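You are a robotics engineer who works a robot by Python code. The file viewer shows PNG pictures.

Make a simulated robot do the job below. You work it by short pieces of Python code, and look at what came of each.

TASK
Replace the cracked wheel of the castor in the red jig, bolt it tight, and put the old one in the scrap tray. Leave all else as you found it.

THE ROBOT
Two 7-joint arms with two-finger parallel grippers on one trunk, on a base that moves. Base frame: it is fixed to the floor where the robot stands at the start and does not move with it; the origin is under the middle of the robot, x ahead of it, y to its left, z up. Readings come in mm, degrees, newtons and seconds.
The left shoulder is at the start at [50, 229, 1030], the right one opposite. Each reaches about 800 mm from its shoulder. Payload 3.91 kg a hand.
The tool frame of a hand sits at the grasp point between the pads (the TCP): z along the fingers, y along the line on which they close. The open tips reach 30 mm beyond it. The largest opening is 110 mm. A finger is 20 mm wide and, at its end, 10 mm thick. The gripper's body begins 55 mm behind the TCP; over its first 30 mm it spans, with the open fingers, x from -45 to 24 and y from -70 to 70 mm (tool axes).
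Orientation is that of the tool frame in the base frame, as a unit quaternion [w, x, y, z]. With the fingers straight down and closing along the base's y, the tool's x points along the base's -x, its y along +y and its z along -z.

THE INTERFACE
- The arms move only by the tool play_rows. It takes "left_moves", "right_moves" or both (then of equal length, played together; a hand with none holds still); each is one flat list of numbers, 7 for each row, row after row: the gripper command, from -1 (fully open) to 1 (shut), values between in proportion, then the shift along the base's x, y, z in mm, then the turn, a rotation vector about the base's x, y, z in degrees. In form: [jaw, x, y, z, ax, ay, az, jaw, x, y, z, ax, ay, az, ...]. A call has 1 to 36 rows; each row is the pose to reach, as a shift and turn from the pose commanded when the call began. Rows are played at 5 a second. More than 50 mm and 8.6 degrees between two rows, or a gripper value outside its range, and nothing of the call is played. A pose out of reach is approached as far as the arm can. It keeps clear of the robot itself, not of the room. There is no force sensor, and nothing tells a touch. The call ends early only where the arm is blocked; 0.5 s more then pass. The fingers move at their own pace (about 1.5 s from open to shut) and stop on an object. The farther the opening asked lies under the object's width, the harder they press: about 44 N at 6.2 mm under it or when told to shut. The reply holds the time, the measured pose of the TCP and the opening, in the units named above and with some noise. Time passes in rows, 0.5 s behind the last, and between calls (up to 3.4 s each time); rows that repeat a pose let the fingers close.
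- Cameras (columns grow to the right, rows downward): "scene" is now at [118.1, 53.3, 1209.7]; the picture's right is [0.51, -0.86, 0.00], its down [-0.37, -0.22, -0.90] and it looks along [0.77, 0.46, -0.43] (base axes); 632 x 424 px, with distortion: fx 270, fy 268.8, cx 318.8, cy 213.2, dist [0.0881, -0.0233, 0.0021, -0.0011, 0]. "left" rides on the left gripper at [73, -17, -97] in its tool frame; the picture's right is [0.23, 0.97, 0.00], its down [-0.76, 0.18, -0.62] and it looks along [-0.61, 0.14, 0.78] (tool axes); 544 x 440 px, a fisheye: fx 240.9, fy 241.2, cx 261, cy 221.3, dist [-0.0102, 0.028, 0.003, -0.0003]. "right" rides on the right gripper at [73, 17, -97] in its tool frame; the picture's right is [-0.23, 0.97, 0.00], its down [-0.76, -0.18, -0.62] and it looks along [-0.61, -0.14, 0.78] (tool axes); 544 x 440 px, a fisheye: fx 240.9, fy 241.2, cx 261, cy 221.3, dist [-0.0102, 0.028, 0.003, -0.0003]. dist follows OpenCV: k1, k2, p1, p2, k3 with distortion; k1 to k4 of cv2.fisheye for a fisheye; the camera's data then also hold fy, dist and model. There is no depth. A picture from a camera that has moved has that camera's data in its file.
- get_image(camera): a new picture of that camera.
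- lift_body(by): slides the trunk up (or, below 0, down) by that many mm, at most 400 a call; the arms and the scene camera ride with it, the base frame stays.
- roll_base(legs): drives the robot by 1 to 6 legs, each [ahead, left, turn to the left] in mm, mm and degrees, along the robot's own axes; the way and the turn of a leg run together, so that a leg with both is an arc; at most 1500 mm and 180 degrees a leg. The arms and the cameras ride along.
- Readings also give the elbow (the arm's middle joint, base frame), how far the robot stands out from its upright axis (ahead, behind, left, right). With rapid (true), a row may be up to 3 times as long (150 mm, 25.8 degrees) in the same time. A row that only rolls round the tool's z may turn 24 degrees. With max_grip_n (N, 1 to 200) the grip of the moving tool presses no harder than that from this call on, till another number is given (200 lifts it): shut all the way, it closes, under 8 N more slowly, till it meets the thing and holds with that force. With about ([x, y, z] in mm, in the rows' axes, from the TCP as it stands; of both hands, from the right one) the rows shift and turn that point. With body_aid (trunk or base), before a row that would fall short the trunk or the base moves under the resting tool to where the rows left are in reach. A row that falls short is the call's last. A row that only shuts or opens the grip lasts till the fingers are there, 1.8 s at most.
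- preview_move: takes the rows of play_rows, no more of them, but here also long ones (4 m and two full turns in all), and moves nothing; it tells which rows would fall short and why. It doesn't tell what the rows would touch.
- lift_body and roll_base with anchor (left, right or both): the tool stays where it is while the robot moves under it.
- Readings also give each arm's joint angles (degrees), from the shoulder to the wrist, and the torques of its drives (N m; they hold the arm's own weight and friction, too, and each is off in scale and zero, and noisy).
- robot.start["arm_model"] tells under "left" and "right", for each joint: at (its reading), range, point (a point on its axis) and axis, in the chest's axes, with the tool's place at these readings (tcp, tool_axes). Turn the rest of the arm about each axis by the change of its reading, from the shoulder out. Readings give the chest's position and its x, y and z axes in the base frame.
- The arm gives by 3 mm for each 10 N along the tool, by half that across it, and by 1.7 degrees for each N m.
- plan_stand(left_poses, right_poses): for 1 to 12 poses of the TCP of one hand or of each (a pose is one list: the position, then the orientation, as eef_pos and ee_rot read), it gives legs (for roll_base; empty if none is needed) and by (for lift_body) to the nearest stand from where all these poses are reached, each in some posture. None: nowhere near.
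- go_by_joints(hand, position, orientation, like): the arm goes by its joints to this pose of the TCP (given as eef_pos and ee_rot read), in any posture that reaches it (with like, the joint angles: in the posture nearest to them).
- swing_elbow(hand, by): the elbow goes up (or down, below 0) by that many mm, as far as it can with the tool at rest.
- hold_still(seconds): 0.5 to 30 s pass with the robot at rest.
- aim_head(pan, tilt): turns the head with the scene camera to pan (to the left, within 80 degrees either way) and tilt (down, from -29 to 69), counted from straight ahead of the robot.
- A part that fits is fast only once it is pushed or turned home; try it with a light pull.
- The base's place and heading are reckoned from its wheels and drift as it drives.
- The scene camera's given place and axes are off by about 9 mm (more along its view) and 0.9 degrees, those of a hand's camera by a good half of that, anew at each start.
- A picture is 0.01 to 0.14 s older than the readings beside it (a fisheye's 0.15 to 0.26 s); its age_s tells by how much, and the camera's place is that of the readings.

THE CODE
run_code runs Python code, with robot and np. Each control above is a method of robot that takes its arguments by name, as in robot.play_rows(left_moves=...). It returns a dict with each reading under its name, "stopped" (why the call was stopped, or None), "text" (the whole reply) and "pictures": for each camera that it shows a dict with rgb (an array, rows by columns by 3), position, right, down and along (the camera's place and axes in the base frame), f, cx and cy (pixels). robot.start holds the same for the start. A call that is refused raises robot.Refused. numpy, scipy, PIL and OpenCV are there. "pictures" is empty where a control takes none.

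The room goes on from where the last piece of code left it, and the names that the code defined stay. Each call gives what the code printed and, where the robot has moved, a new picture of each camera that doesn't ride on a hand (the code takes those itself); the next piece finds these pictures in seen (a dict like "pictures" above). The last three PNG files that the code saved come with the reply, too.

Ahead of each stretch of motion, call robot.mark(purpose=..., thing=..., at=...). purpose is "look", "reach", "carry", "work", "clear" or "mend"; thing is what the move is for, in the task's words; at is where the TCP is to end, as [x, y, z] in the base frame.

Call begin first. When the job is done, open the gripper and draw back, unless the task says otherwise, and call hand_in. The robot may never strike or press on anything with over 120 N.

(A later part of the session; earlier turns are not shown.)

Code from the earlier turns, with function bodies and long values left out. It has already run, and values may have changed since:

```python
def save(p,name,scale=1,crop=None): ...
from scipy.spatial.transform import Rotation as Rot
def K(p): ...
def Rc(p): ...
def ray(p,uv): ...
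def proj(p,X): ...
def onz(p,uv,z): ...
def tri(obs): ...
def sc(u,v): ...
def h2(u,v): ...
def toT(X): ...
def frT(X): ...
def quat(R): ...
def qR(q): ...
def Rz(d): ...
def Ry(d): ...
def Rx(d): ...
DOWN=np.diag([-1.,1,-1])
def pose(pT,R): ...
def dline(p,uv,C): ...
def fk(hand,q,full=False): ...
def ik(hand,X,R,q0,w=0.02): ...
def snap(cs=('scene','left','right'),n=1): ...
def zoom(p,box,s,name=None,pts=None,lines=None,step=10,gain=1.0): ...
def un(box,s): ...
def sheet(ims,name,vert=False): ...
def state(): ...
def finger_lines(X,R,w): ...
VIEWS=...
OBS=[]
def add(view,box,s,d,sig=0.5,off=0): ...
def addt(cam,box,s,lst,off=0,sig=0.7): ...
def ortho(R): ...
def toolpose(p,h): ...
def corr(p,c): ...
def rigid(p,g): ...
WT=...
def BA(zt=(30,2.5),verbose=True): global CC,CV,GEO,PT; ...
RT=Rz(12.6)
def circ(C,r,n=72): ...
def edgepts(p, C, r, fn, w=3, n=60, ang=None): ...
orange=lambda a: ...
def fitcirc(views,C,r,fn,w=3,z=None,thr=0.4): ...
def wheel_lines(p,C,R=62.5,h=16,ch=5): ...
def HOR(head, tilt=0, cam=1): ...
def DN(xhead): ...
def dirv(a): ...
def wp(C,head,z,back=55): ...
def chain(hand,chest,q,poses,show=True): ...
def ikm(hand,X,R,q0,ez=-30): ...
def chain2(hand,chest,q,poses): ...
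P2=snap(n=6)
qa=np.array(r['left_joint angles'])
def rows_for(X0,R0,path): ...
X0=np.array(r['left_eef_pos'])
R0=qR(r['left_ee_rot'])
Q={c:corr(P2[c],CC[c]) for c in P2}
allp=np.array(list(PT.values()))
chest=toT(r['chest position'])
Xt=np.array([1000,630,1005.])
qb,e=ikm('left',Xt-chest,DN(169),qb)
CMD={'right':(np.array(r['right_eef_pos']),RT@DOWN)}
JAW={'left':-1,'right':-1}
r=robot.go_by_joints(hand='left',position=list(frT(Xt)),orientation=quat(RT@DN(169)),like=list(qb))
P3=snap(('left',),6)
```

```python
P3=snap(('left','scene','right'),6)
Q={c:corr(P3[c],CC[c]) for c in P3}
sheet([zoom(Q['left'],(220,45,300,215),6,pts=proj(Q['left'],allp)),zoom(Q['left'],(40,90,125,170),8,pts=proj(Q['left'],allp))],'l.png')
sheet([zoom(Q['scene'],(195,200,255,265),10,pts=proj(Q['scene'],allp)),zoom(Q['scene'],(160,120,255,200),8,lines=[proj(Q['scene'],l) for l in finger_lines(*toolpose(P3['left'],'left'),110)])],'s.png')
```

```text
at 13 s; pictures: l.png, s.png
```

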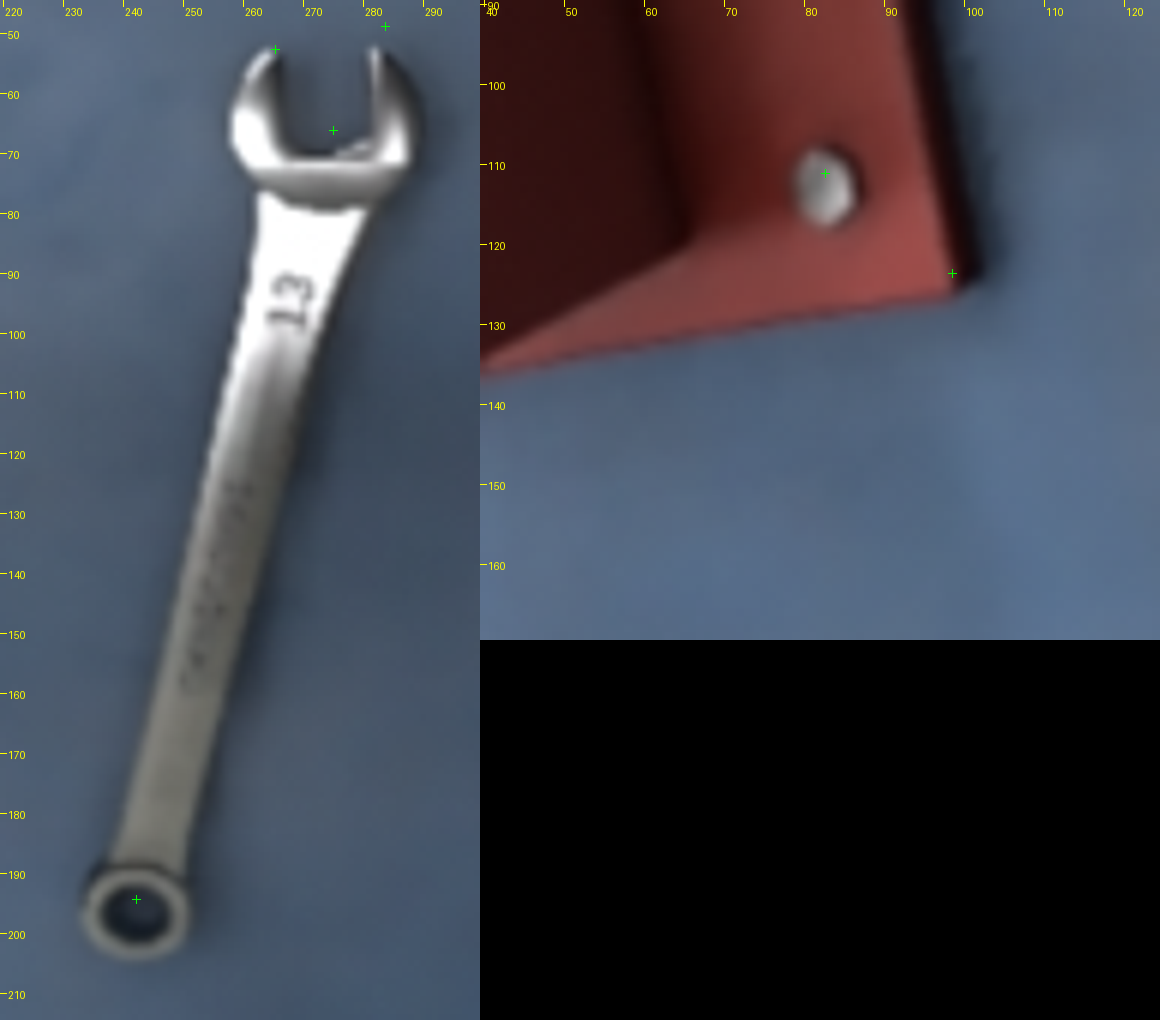

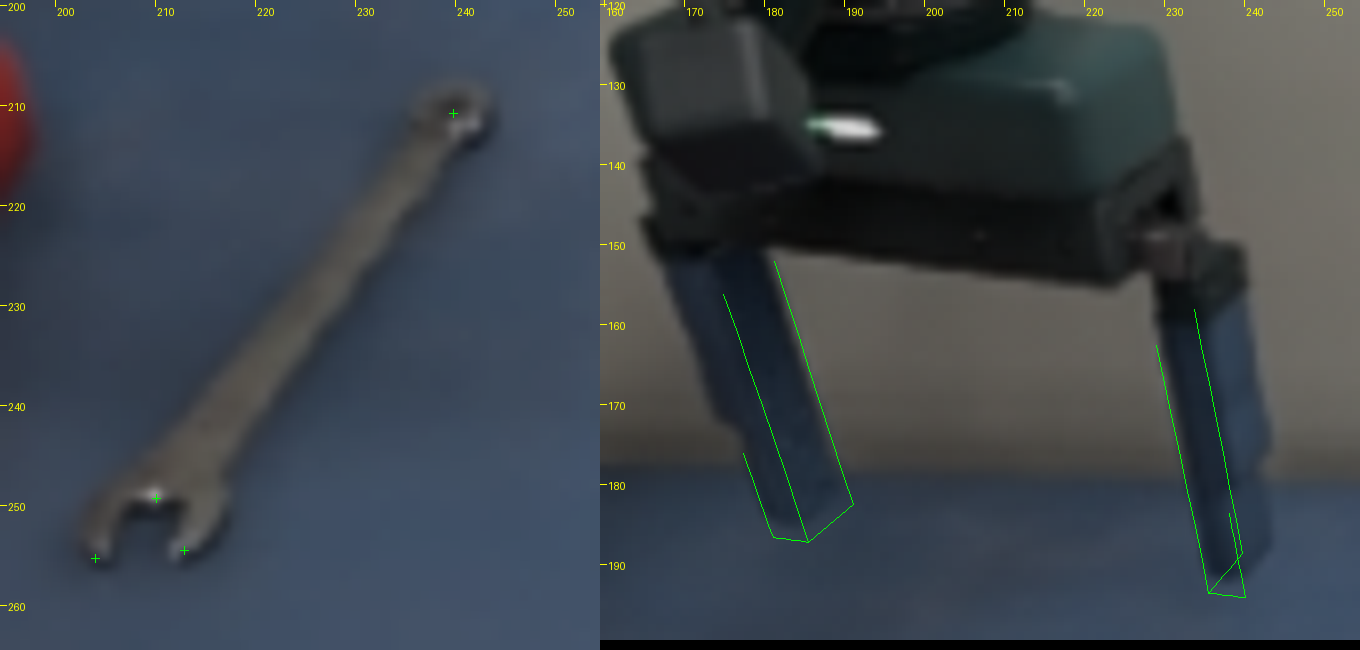

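```python
VIEWS['l3']=(P3['left'],'left',1);VIEWS['s3']=(P3['scene'],'scene',1)
OBS=[o for o in OBS if o[1] not in('jawL','jawR','throat')]
add('l3',(220,45),6,dict(jawL=(374,48),jawR=(271,49),ring=(135,914),throat=(325,158)),0.6)
add('l3',(40,90),8,dict(scrL=(824,188),plBL=(953,294),plBLb=(986,277)),0.6,480)
add('s3',(195,200),10,dict(jawL=(100,552),jawR=(176,555),ring=(452,106),throat=(155,494)),0.6)
add('l1',(150,210),10,dict(jawR=(820,97),jawL=(885,97),throat=(850,162)),0.7,600)
WT+=[('s3','l3','left',('tip',1,55),np.array(un((160,120),8)(803-600,530))),('s3','l3','left',('tip',1,-55),np.array(un((160,120),8)(1207-600,578)))]
def patchBA():
    pass
import inspect
sd=BA()
for n in PT: print(n,toT(PT[n]),sd[n])
u=un((220,45),6)
for z in (857,):
    for a,b in [((222,450),(300,468)),((185,600),(258,617)),((148,730),(218,745)),((112,850),(186,862))]:
        A=toT(onz(CV['l3'],u(*a),z));Bb=toT(onz(CV['l3'],u(*b),z)); print((A+Bb)/2,np.linalg.norm(A-Bb))
```

```text
s0 rms 0.35 []
l0 rms 0.35 []
r0 rms 0.47 []
s1 rms 0.16 []
l1 rms 0.25 []
r1 rms 0.21 []
s2 rms 0.12 []
l2 rms 0.13 []
r2 rms 0.19 []
l3 rms 0.10 []
s3 rms 0.26 []
left [ 0.3  0.1 -0.4  1.1  0.4 -0.1 -0.7 -0.3 -0.3 -0.1  0.1 -0.2  0.3  0.1
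  0.1 -0.4]
right [ 0.  -0.1  0.3 -0.  -0.5 -0.1 -0.5 -0.8  0.5  0.2  0.   0.2 -0.2  0.
 -0.   0.2]
wt [-0.1 -0.4]
wt [-0.3 -0.4]
wt [-1.1 -0.7]
wt [-0.7 -0.7]
wt [-0.8 -0.3]
{'scene': array([ 7.89, -0.94, -9.01,  0.54, -0.09,  0.91]), 'left': array([-1.81, -4.24,  4.63,  0.37, -0.36,  0.38]), 'right': array([-0.39, -1.93,  2.37,  0.3 , -0.14, -0.13])} [[-4.12  0.59 -0.36]
 [-0.    0.    0.  ]] [ 25.1    9.58  22.98  24.91  45.42 -67.65] [2.22 0.18 0.76 0.36 0.63 2.24]
bolt [815.8 362.4 953.3] [1.  0.8 2.5]
cA [803.1 409.7 938.2] [1.  0.7 2.6]
cB [770.1 382.2 940. ] [1.  0.7 2.6]
cC [767.3 362.1 938.6] [0.9 0.8 2.6]
cD [786.8 322.8 935.9] [1.1 0.9 2.6]
cE [841.8 404.2 937.8] [1.1 0.7 2.6]
forkBL [891.4 393.1 947.7] [1.2 0.8 2.6]
forkBR [891.7 332.5 947.1] [1.3 0.9 2.7]
hBR [959.1  68.9 855. ] [3.4 2.8 3.9]
hFR [896.6  71.8 857.3] [2.9 2.7 3.7]
jawL [918.2 645.7 858.6] [0.9 0.8 2.9]
jawR [919.5 630.3 858.2] [0.9 0.8 2.9]
labBL [852.  871.9 859.3] [1.5 1.9 3.1]
labBR [851.7 771.1 859.1] [1.4 1.4 2.9]
labTL [852.7 872.2 882.4] [1.6 1.9 3. ]
labTR [852.3 771.5 882.2] [1.4 1.3 2.8]
nw [735.2 111.8 937.7] [1.5 1.8 2.7]
pinL [859.1 414.7 936.9] [1.1 0.7 2.6]
pinR [859.9 309.8 936. ] [1.3 1.  2.7]
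plBL [984.6 447.2 861.8] [1.2 0.9 2.7]
plFL [830.5 447.  860.9] [1.1 0.7 2.7]
plFR [831.3 278.1 860. ] [2.2 1.1 3.2]
rBL [957.3 -37.  863.1] [4.8 4.  4.4]
rBR [ 961.3 -130.4  860.4] [5.3 5.1 4.6]
rFR [ 898.1 -126.4  863.5] [4.6 5.  4.4]
ring [1079.7  611.9  859.1] [1.9 1.  3.2]
scrL [965.6 430.6 865.1] [1.1 0.9 2.7]
tFL [616.8 964.7 846.3] [1.3 4.  6.9]
tFR [ 618.2 -234.7  849.3] [9.  6.7 9.7]
throat [936.4 639.4 859.5] [1.  0.8 3. ]
tube [926.8 176.6 893. ] [2.2 1.7 3. ]
washer [815.8 362.7 948.5] [1.  0.8 2.5]
[988.4 632.1 857. ] 13.413001129227254
[1016.1  626.6  857. ] 13.161374803393533
[1041.9  620.5  857. ] 13.173507407000773
[1067.7  614.6  857. ] 14.484119294737432
at 13 s; pictures: none, as the robot has not moved
```

```python
def jw(w): return float(np.clip(1-2*w/110,-1,1))
LOG=[]
def slerp(R0,R1,s): return Rot.from_rotvec(s*Rot.from_matrix(R1@R0.T).as_rotvec()).as_matrix()@R0
def cur(h): return toT(CMD[h][0]),RT.T@CMD[h][1]
def seg(a,b,n,ease=True):
    # a,b=(jaw,X,R) in bench axes
    out=[]
    for i in range(1,n+1):
        s=i/n
        if ease: s=0.35*s+0.65*(0.5-0.5*np.cos(np.pi*s))
        out.append((a[0]+s*(b[0]-a[0]),np.array(a[1])+s*(np.array(b[1])-np.array(a[1])),slerp(a[2],b[2],s)))
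    return out
def here(h): return (JAW[h],)+cur(h)
def curve(h,wps,v=35,w=7,n=None,start=None):
    # smooth path through waypoints (jaw,X,R), eased at both ends
    from scipy.interpolate import PchipInterpolator
    W=[start or here(h)]+[(a,np.array(b,float),c) for a,b,c in wps]
    d=[max(np.linalg.norm(W[i+1][1]-W[i][1])/v,np.degrees(np.linalg.norm(Rot.from_matrix(W[i+1][2]@W[i][2].T).as_rotvec()))/w,0.3) for i in range(len(W)-1)]
    T=np.r_[0,np.cumsum(d)]; f=PchipInterpolator(T,np.array([x[1] for x in W])) if len(W)>2 else (lambda t:W[0][1]+(W[1][1]-W[0][1])*t/T[-1])
    n=n or int(np.ceil(T[-1]*1.15))+1; out=[]
    for i in range(1,n+1):
        s=i/n; s=0.5*s+0.5*(0.5-0.5*np.cos(np.pi*s)); t=s*T[-1]; k=min(np.searchsorted(T,t,side='right')-1,len(d)-1); u=(t-T[k])/d[k]
        out.append((W[k][0]+u*(W[k+1][0]-W[k][0]),np.array(f(t)),slerp(W[k][2],W[k+1][2],u)))
    return out
def build(h,path):
    X0,R0=CMD[h]; out=[]; prev=None
    for jaw,X,R in path:
        rv=Rot.from_matrix(RT@R@R0.T).as_rotvec()
        if prev is not None and np.linalg.norm(rv)>1e-6:
            ax=rv/np.linalg.norm(rv); c=[rv+ax*2*np.pi*k for k in(-1,0,1)]; rv=min(c,key=lambda z:np.linalg.norm(z-prev))
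        prev=rv
        out+=[float(np.clip(jaw,-1,1))]+list(map(float,frT(X)-X0))+list(map(float,np.degrees(rv)))
    return out
def report(r,hands=('left','right')):
    if r.get('stopped'): print('STOPPED',r['stopped'])
    for h in hands:
        X=toT(r[h+'_eef_pos']);R=RT.T@qR(r[h+'_ee_rot']);Xc,Rcm=cur(h)
        with np.printoptions(precision=2): print(h,'t',r['time'],'at',X,'dev',X-Xc,'rdev',np.degrees(Rot.from_matrix(R@Rcm.T).as_rotvec()),'w',r[h+'_width'],'\n   q',r[h+'_joint angles'],'tq',r[h+'_joint torques'],'elbow',toT(r[h+'_elbow']).round())
def play(left=None,right=None,preview=False,quiet=False,**kw):
    global r
    pa={h:p for h,p in(('left',left),('right',right)) if p}
    n=max(len(p) for p in pa.values()); pa={h:list(p)+[p[-1]]*(n-len(p)) for h,p in pa.items()}
    args={h+'_moves':build(h,p) for h,p in pa.items()}
    pv=robot.preview_move(**args)['text']
    if preview: print(n,'rows',pv); return
    if 'every row is in reach' not in pv: raise RuntimeError(pv)
    r=robot.play_rows(**args,**kw)
    for h,p in pa.items(): CMD[h]=(frT(p[-1][1]),RT@p[-1][2]); JAW[h]=p[-1][0]
    LOG.append((dict(CMD),{k:v for k,v in r.items() if k!='pictures'}))
    if r['stopped']: print(r['text'])
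    if not quiet: report(r,pa)
    return r
SH=167.6; SG=np.array([1006,628.6,0])
pl=curve('left',[(jw(36),SG+[0,0,897],DN(SH))],n=11)
pr=curve('right',[(jw(40),[790,190,1090],DN(180))],n=11)
robot.mark(purpose='reach',thing='spanner',at=list(frT(SG+[0,0,878])))
play(pl,pr)
P4=snap(n=6); save(P4['left'],'l.png',2); save(P4['right'],'r.png',2)
```

```text
left t 15.7 at [1007.69  629.03  896.2 ] dev [ 1.69  0.43 -0.8 ] rdev [ 0.02  0.11 -0.09] w 35.7 
   q [87.4, 22.4, -89.5, 48.5, -91.4, 88.1, -166.1] tq [17.16, 0.21, 4.4, 0.3, -0.12, -0.01, 0.06] elbow [ 730.  745. 1100.]
right t 15.7 at [ 788.47  189.26 1089.7 ] dev [-1.53 -0.74 -0.3 ] rdev [-0.11  0.01  0.03] w 40.5 
   q [118.2, 51.9, -93.1, 107.7, 112.6, -102.8, 57.6] tq [8.24, -0.36, 5.12, -1.92, 0.06, -0.06, 0.07] elbow [ 618.  -45. 1206.]
at 16 s; pictures: scene, l.png, r.png
```

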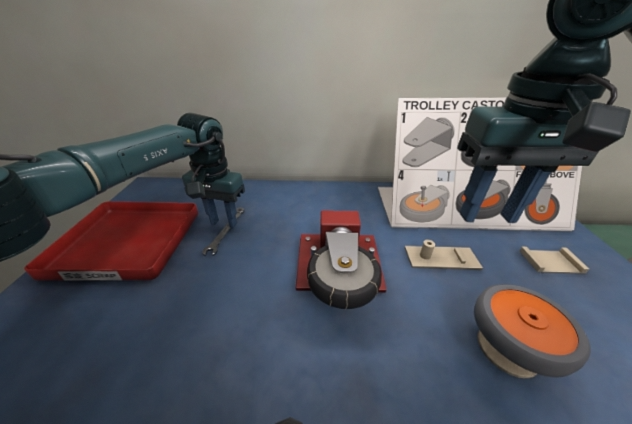

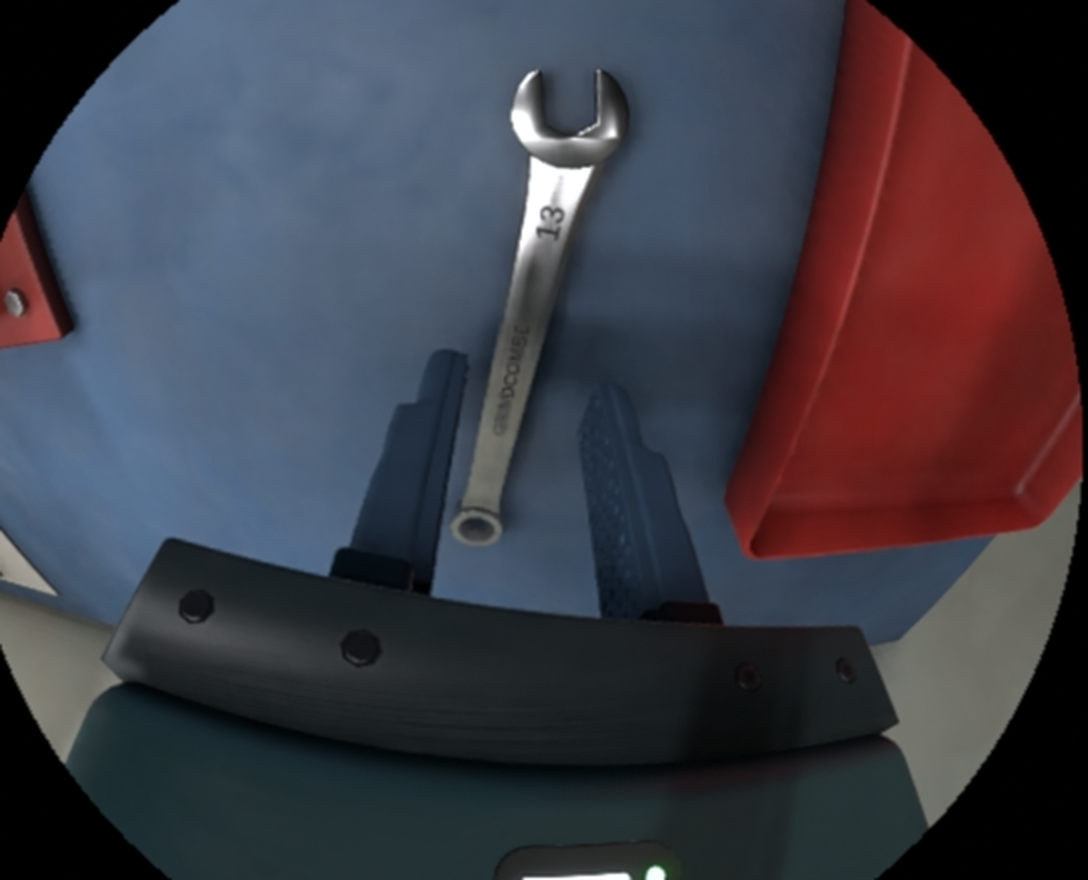

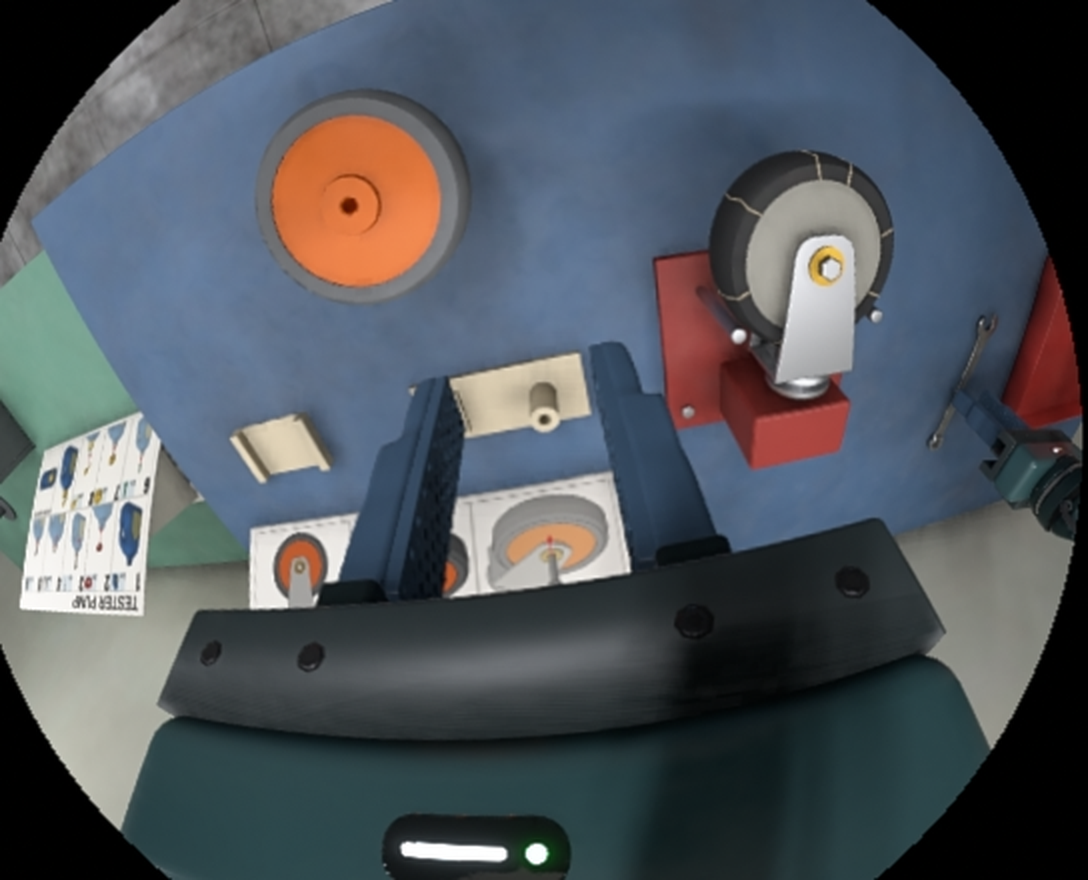

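```python
Q={c:corr(P4[c],CC[c]) for c in P4}; allp=np.array(list(PT.values()))
sheet([zoom(Q['left'],(245,25,325,135),9,pts=proj(Q['left'],allp)),zoom(Q['left'],(205,165,325,285),8,pts=proj(Q['left'],allp),gain=1.5)],'l.png')
zoom(Q['right'],(320,70,455,225),7,'r.png',pts=proj(Q['right'],allp))
zoom(Q['right'],(110,40,320,250),5,'s.png',pts=proj(Q['right'],allp))
```

```text
at 16 s; pictures: l.png, r.png, s.png
```

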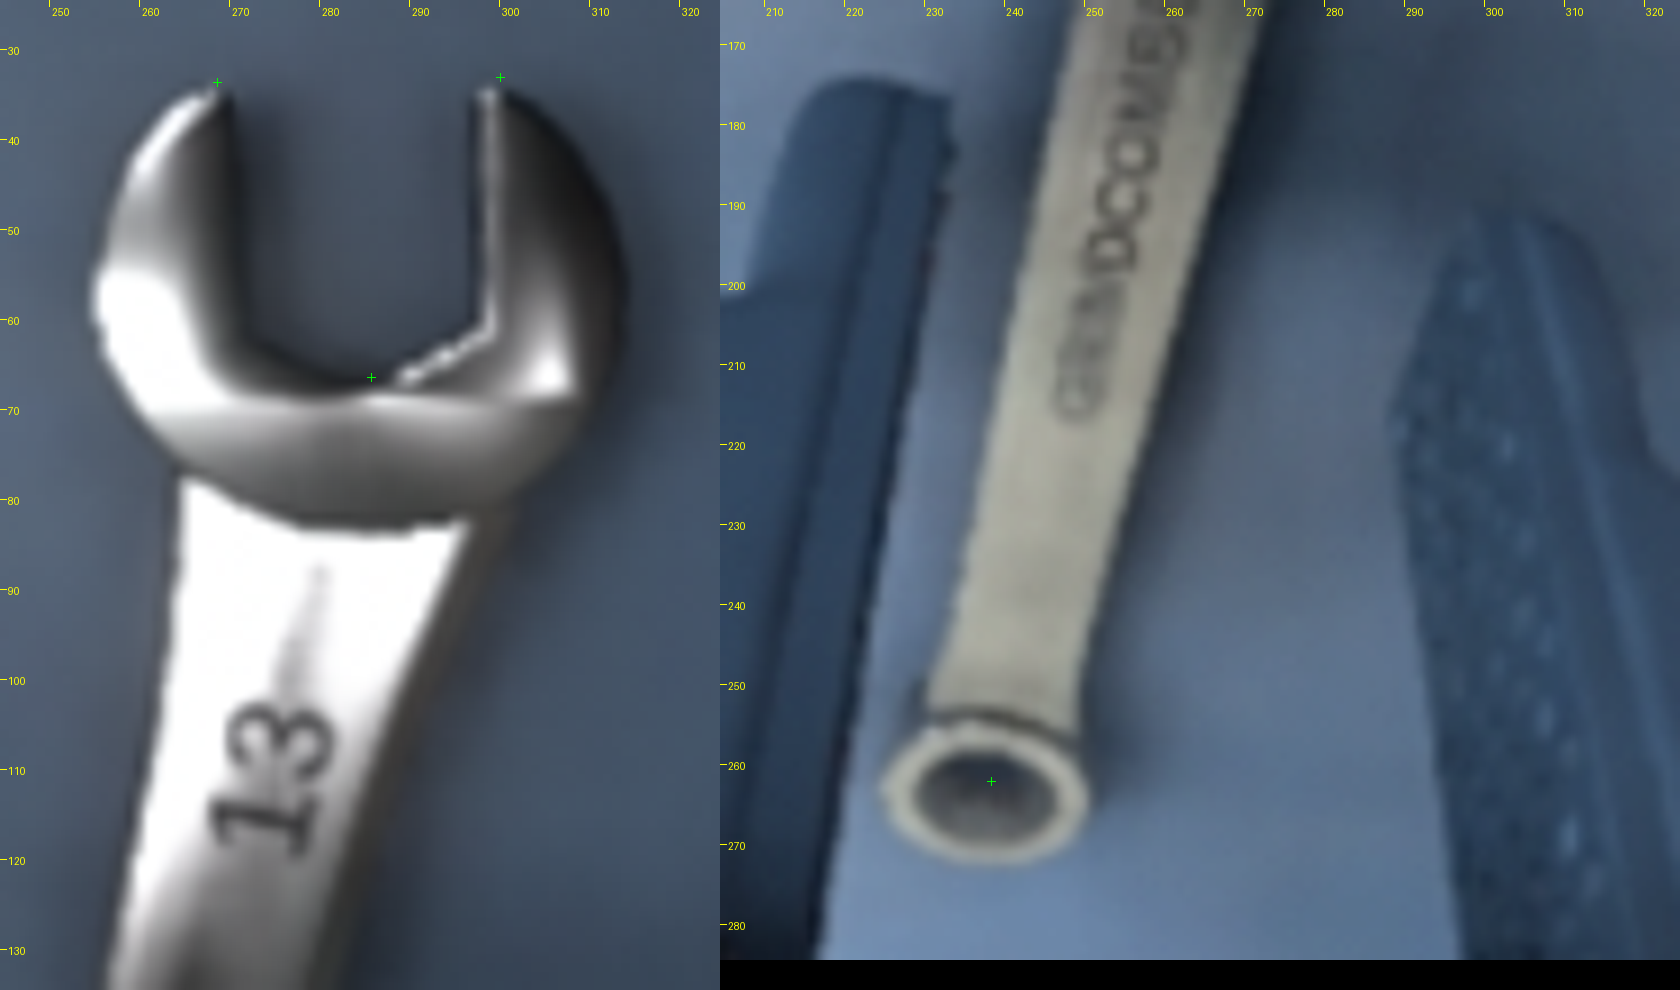

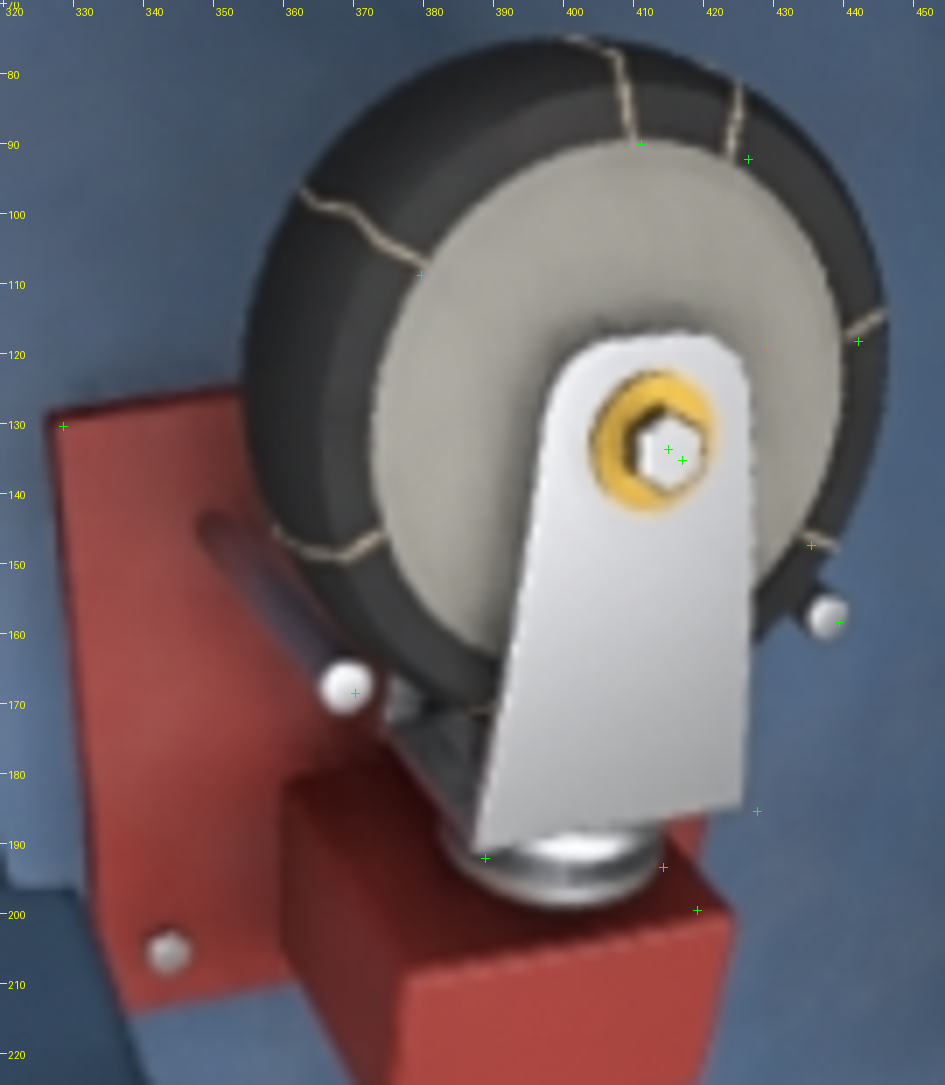

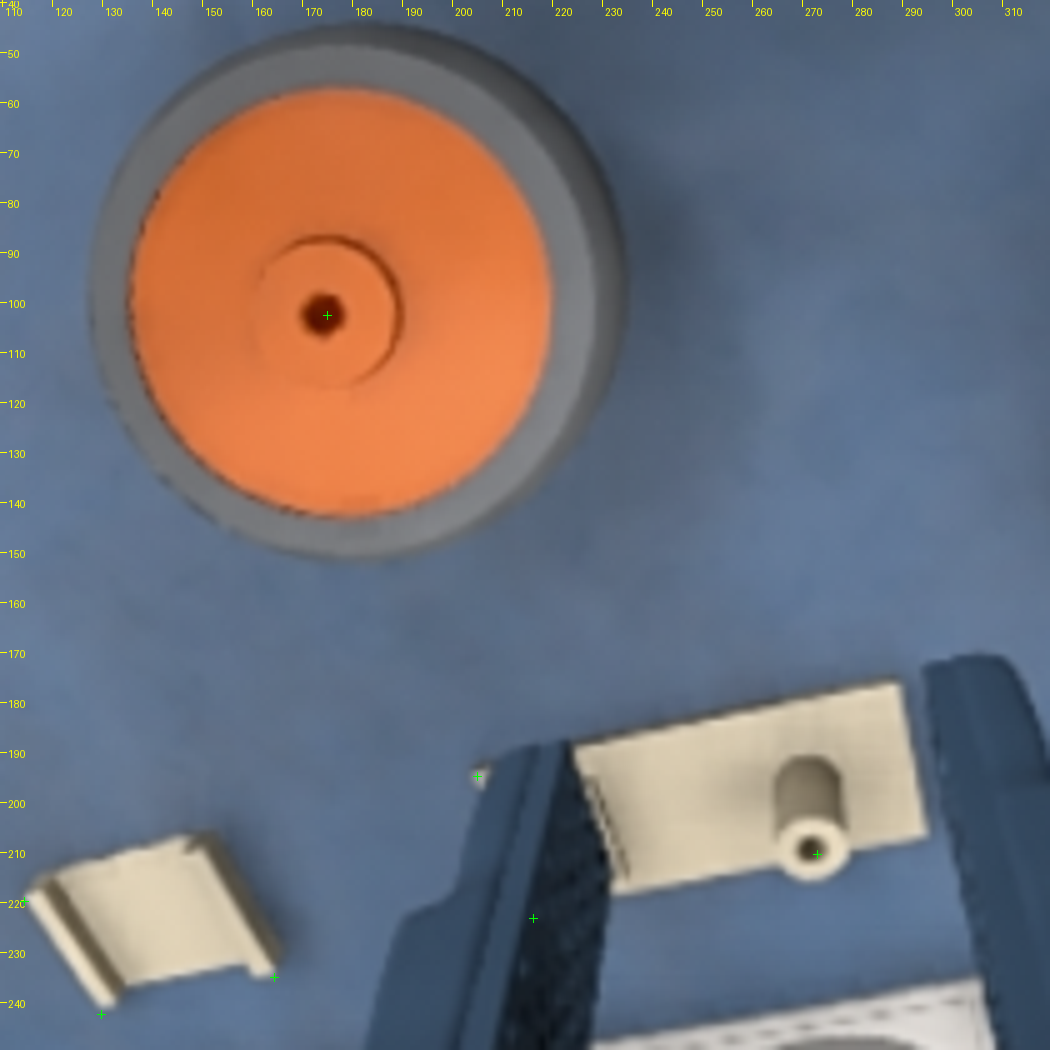

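```python
VIEWS['l4']=(P4['left'],'left',1);VIEWS['r4']=(P4['right'],'right',1)
add('l4',(245,25),9,dict(jawL=(490,89),jawR=(222,91),throat=(350,392)),0.8)
add('l4',(205,165),8,dict(ring=(986,797)),0.6,720)
add('r4',(320,70),7,dict(bolt=(671,453),washer=(653,442),pinR=(346,688),pinL=(828,617),forkBL=(741,805),forkBR=(475,854),plFR=(50,417),scrR=(168,953),cC=(633,140),cB=(731,161),cA=(845,337),cD=(428,266),cE=(803,537)))
add('r4',(110,40),5,dict(nw=(323,315),tube=(811,848),rFR=(24,897),rBR=(103,1010),rBL=(274,971)))
addt('left',(205,165),8,[(('tip',1,-17.85),(950,97)),(('tip',1,17.85),(1478,209)),(('tip',-1,17.85),(1388,416))],720,1.0)
sd=BA()
for n in PT: print(n,toT(PT[n]),sd[n])
u=un((320,70),7)
H=toT(onz(CV['r4'],np.array([u(*a) for a in [(668,413),(705,437),(704,472),(670,494),(639,468),(640,432)]]),PT['bolt'][2])); d=H-H.mean(0)
print(H.mean(0),np.degrees(np.arctan2(d[:,1],d[:,0])),np.linalg.norm(d,axis=1))
u=un((205,165),8)
for a,b in [((1072-720,5),(1265-720,40)),((1020-720,270),(1185-720,295)),((965-720,550),(1115-720,570))]:
    A=toT(onz(CV['l4'],u(*a),857));Bb=toT(onz(CV['l4'],u(*b),857)); print((A+Bb)/2,np.linalg.norm(A-Bb))
```

```text
s0 rms 0.38 []
l0 rms 0.41 []
r0 rms 0.61 []
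s1 rms 0.28 []
l1 rms 0.28 []
r1 rms 0.26 []
s2 rms 0.21 []
l2 rms 0.19 []
r2 rms 0.17 []
l3 rms 0.37 []
s3 rms 0.41 []
l4 rms 0.36 []
r4 rms 0.30 []
left [ 0.8  0.6  0.2  1.7  0.5 -0.4 -0.6 -0.4 -0.4  0.3 -0.2  0.1  0.1 -0.
  0.3 -0.6  1.9  0.1 -2.  -0.9 -0.7 -0.5]
right [-0.1  0.5  0.3  0.6 -1.6  0.1 -1.4 -0.6  0.6  0.7  0.3  0.4 -0.5 -0.4
 -0.3 -0.5]
wt [ 1.1 -0.7]
wt [ 1.  -0.6]
wt [ 0.2 -1.4]
wt [-0.4 -0.3]
wt [-0.4 -0.1]
{'scene': array([ 5.75, -0.56, -9.67,  0.19, -0.13,  0.7 ]), 'left': array([-1.66, -1.97,  1.49,  0.28, -0.22,  0.16]), 'right': array([-0.22,  0.52, -0.93,  0.09, -0.18, -0.29])} [[-1.2   1.59 -0.08]
 [-0.    0.    0.  ]] [ 21.69   9.65  22.55  25.16  45.95 -71.19] [2.23 0.17 0.75 0.38 0.67 2.24]
bolt [813.1 364.7 959. ] [0.8 0.7 2.4]
cA [800.8 411.5 944. ] [0.8 0.6 2.4]
cB [768.5 384.1 945.1] [0.7 0.6 2.4]
cC [764.9 364.7 944.6] [0.7 0.7 2.4]
cD [783.4 326.6 943.2] [0.8 0.8 2.5]
cE [838.6 406.3 944.2] [0.9 0.7 2.5]
forkBL [888.5 394.7 953.1] [1.  0.7 2.5]
forkBR [888.4 334.9 952.9] [1.  0.8 2.5]
hBR [950.4  78.4 865.1] [3.2 2.6 3.7]
hFR [889.2  81.1 867. ] [2.6 2.5 3.5]
jawL [917.6 645.4 863.8] [0.7 0.6 2.8]
jawR [918.7 630.6 863.6] [0.7 0.5 2.8]
labBL [849.7 869.1 868.1] [1.4 1.8 3.1]
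labBR [849.5 769.7 867.2] [1.3 1.3 2.9]
labTL [850.4 869.4 890.9] [1.5 2.  3. ]
labTR [850.2 770.1 889.9] [1.3 1.3 2.8]
nw [733.7 115.7 941.8] [0.9 1.4 2.6]
pinL [856.2 416.5 943. ] [0.9 0.6 2.5]
pinR [856.8 312.4 941.8] [1.  0.8 2.5]
plBL [981.4 448.7 868.3] [1.1 0.8 2.6]
plFL [827.7 448.8 868. ] [1.  0.7 2.6]
plFR [828.  281.1 866.4] [1.3 1.  2.8]
rBL [950.4 -27.9 870.4] [3.3 3.  3.8]
rBR [ 954.9 -120.1  866.9] [4.  4.1 4.1]
rFR [ 893.  -117.2  869.4] [3.1 3.8 3.9]
ring [1074.3  611.4  868.2] [1.7 0.7 2.9]
scrL [962.6 432.2 871.4] [1.  0.8 2.6]
scrR [962.7 297.1 870.4] [2.5 1.3 3.7]
tFL [618.1 964.6 850.8] [1.3 4.  6.9]
tFR [ 616.5 -226.5  857.3] [8.7 6.4 9.5]
throat [935.8 638.6 864.8] [0.7 0.6 2.9]
tube [921.6 180.8 899.8] [1.6 1.3 2.8]
washer [813.2 364.8 953.9] [0.8 0.7 2.4]
[813.1 364.6 959. ] [-170.6  108.2   60.3    2.5  -71.9 -122.7] [7.  6.9 8.  7.2 6.6 7.6]
[997.  628.1 857. ] 15.293886999894275
[1021.4  622.9  857. ] 14.136972046769746
[1052.9  616.9  857. ] 14.353712420896146
at 16 s; pictures: none, as the robot has not moved
```

```python
SG=np.array([1005,627.0,0])
play(seg(here('left'),(jw(26),SG+[0,0,877],DN(SH)),5))
P5=snap(('left',),4); save(P5['left'],'l.png',2); print(toT(toolpose(P5['left'],'left')[0]), toT(toolpose(P4['left'],'left')[0]))
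```

```text
left t 17.4 at [1006.57  627.23  879.9 ] dev [1.57 0.23 2.9 ] rdev [-0.05 -0.22  0.03] w 25.9 
   q [85.9, 22.5, -89.8, 49.1, -92.0, 86.3, -165.6] tq [13.49, -0.82, 3.38, 0.53, -0.05, -0.22, 0.02] elbow [ 731.  744. 1089.]
[1006.2  628.1  880.4] [1007.7  629.4  897.8]
at 17 s; pictures: scene, l.png
```

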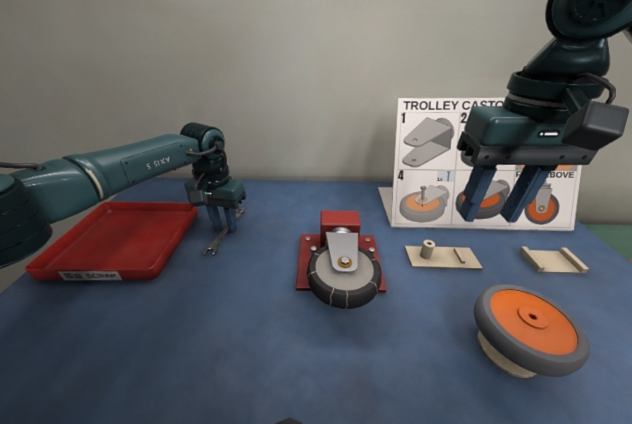

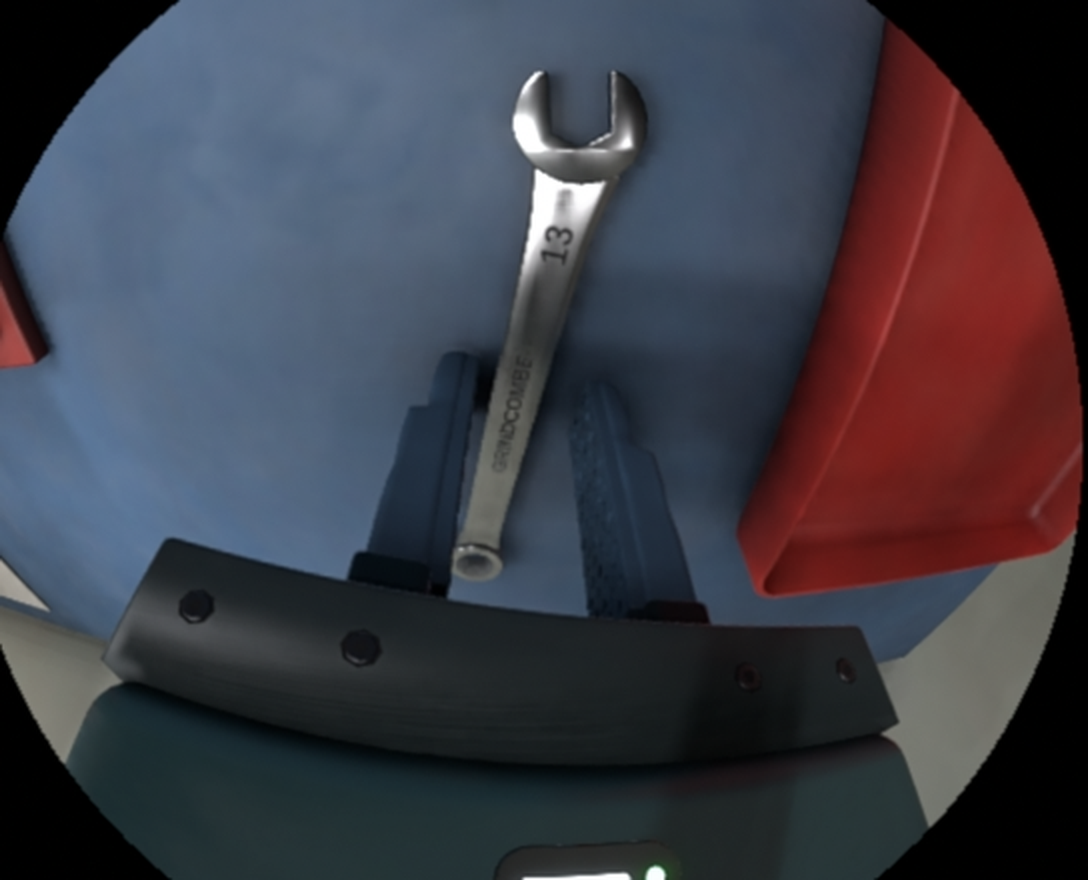

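```python
ZC=880.0
X=SG+[0,-0.5,879.3]
play([(1,X,DN(SH))]*4)
P6=snap(('left',),4)
robot.mark(purpose='carry',thing='spanner',at=list(frT([900,500,1000])))
play(curve('left',[(1,X+[-3,-2,40],DN(SH)),(1,[915,500,1010],DN(SH+45))]))
P7=snap(('left',),6); save(P7['left'],'l.png',2)
sheet([zoom(P6['left'],(225,20,335,300),3),zoom(P7['left'],(225,20,335,300),3)],'s.png')
```

```text
left t 18.3 at [1006.37  626.35  879.2 ] dev [ 1.37 -0.15 -0.1 ] rdev [0.   0.   0.14] w 12.5 
   q [85.9, 22.5, -89.8, 49.1, -92.0, 86.3, -165.4] tq [15.24, -0.78, 4.0, 0.75, 0.05, -0.18, 0.07] elbow [ 731.  744. 1089.]
left t 20.8 at [ 915.69  499.38 1009.5 ] dev [ 0.69 -0.62 -0.5 ] rdev [0.23 0.04 0.08] w 0.0 
   q [99.4, 20.1, -87.6, 74.5, -82.8, 97.9, -92.1] tq [15.1, -1.01, 6.05, -0.66, -0.04, -0.12, 0.03] elbow [ 730.  729. 1155.]
at 21 s; pictures: scene, l.png, s.png
```

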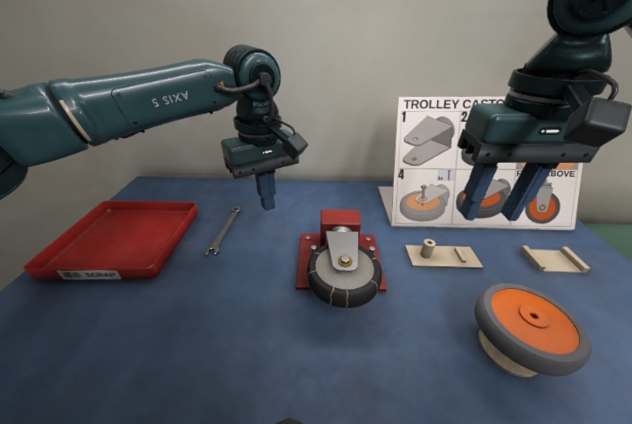

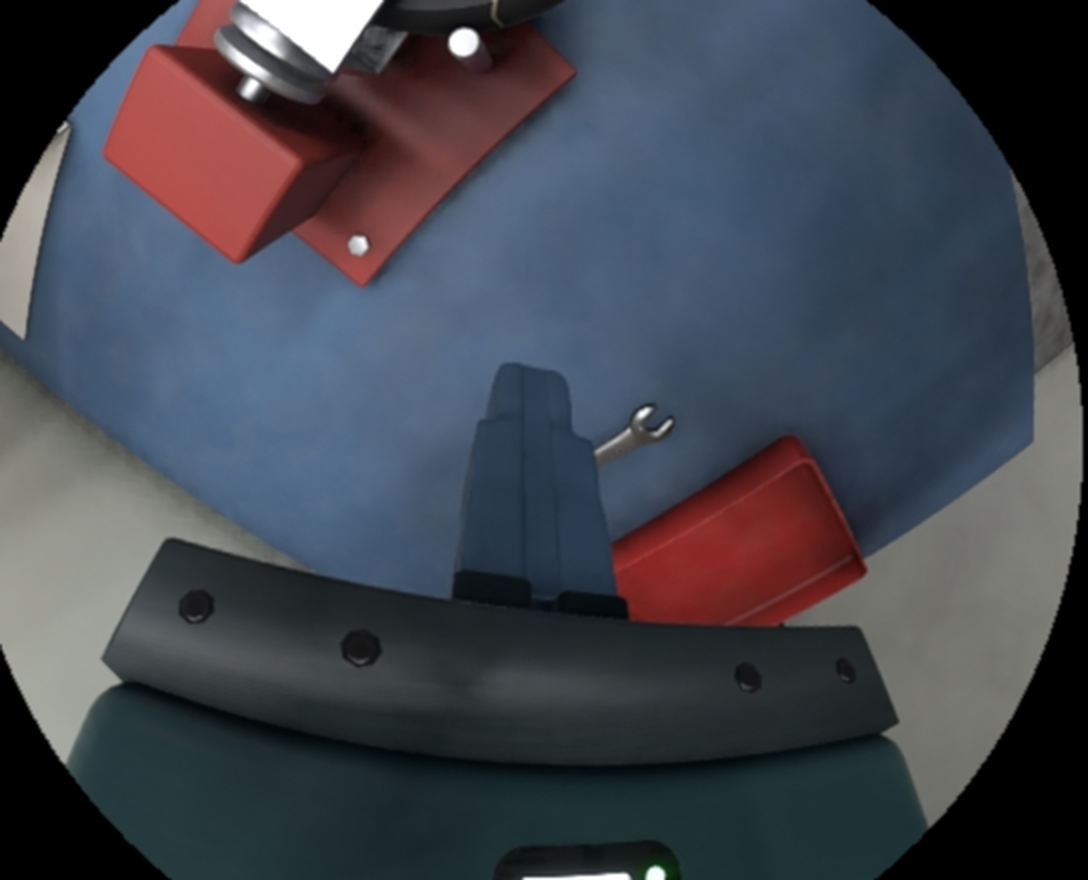

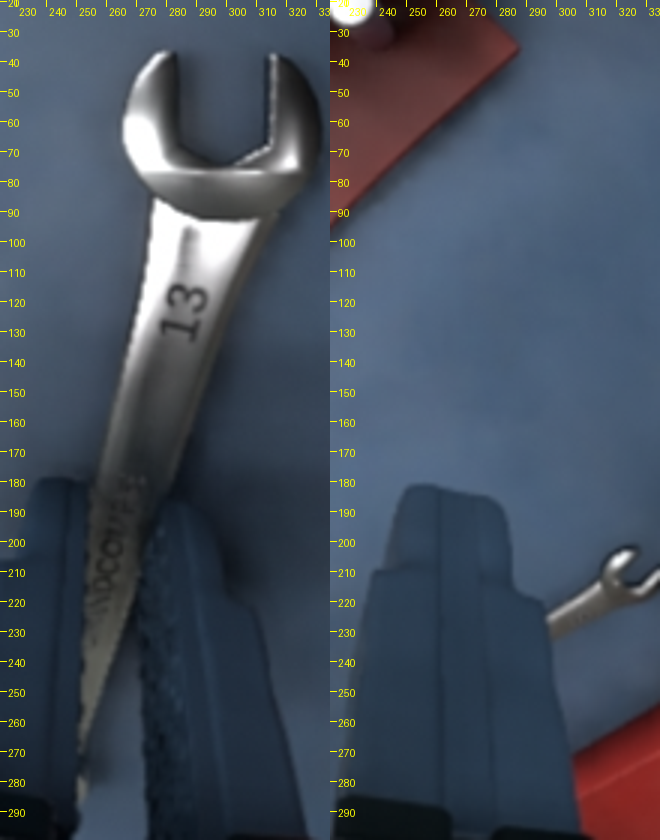

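```python
sheet([zoom(P5['left'],(205,150,325,300),6,gain=1.8),zoom(P6['left'],(205,150,325,300),6,gain=1.8)],'l.png')
P7=snap(n=8)
Q={c:corr(P7[c],CC[c]) for c in P7}; allp=np.array(list(PT.values()))
sheet([zoom(Q['scene'],(195,200,255,265),10,pts=proj(Q['scene'],allp)),zoom(Q['left'],(290,190,350,240),12,pts=proj(Q['left'],allp))],'s.png')
sheet([zoom(P4['right'],(450,145,510,235),10,gain=1.5),zoom(Q['right'],(450,145,510,235),10,gain=1.5)],'r.png')
```

```text
at 21 s; pictures: l.png, s.png, r.png
```

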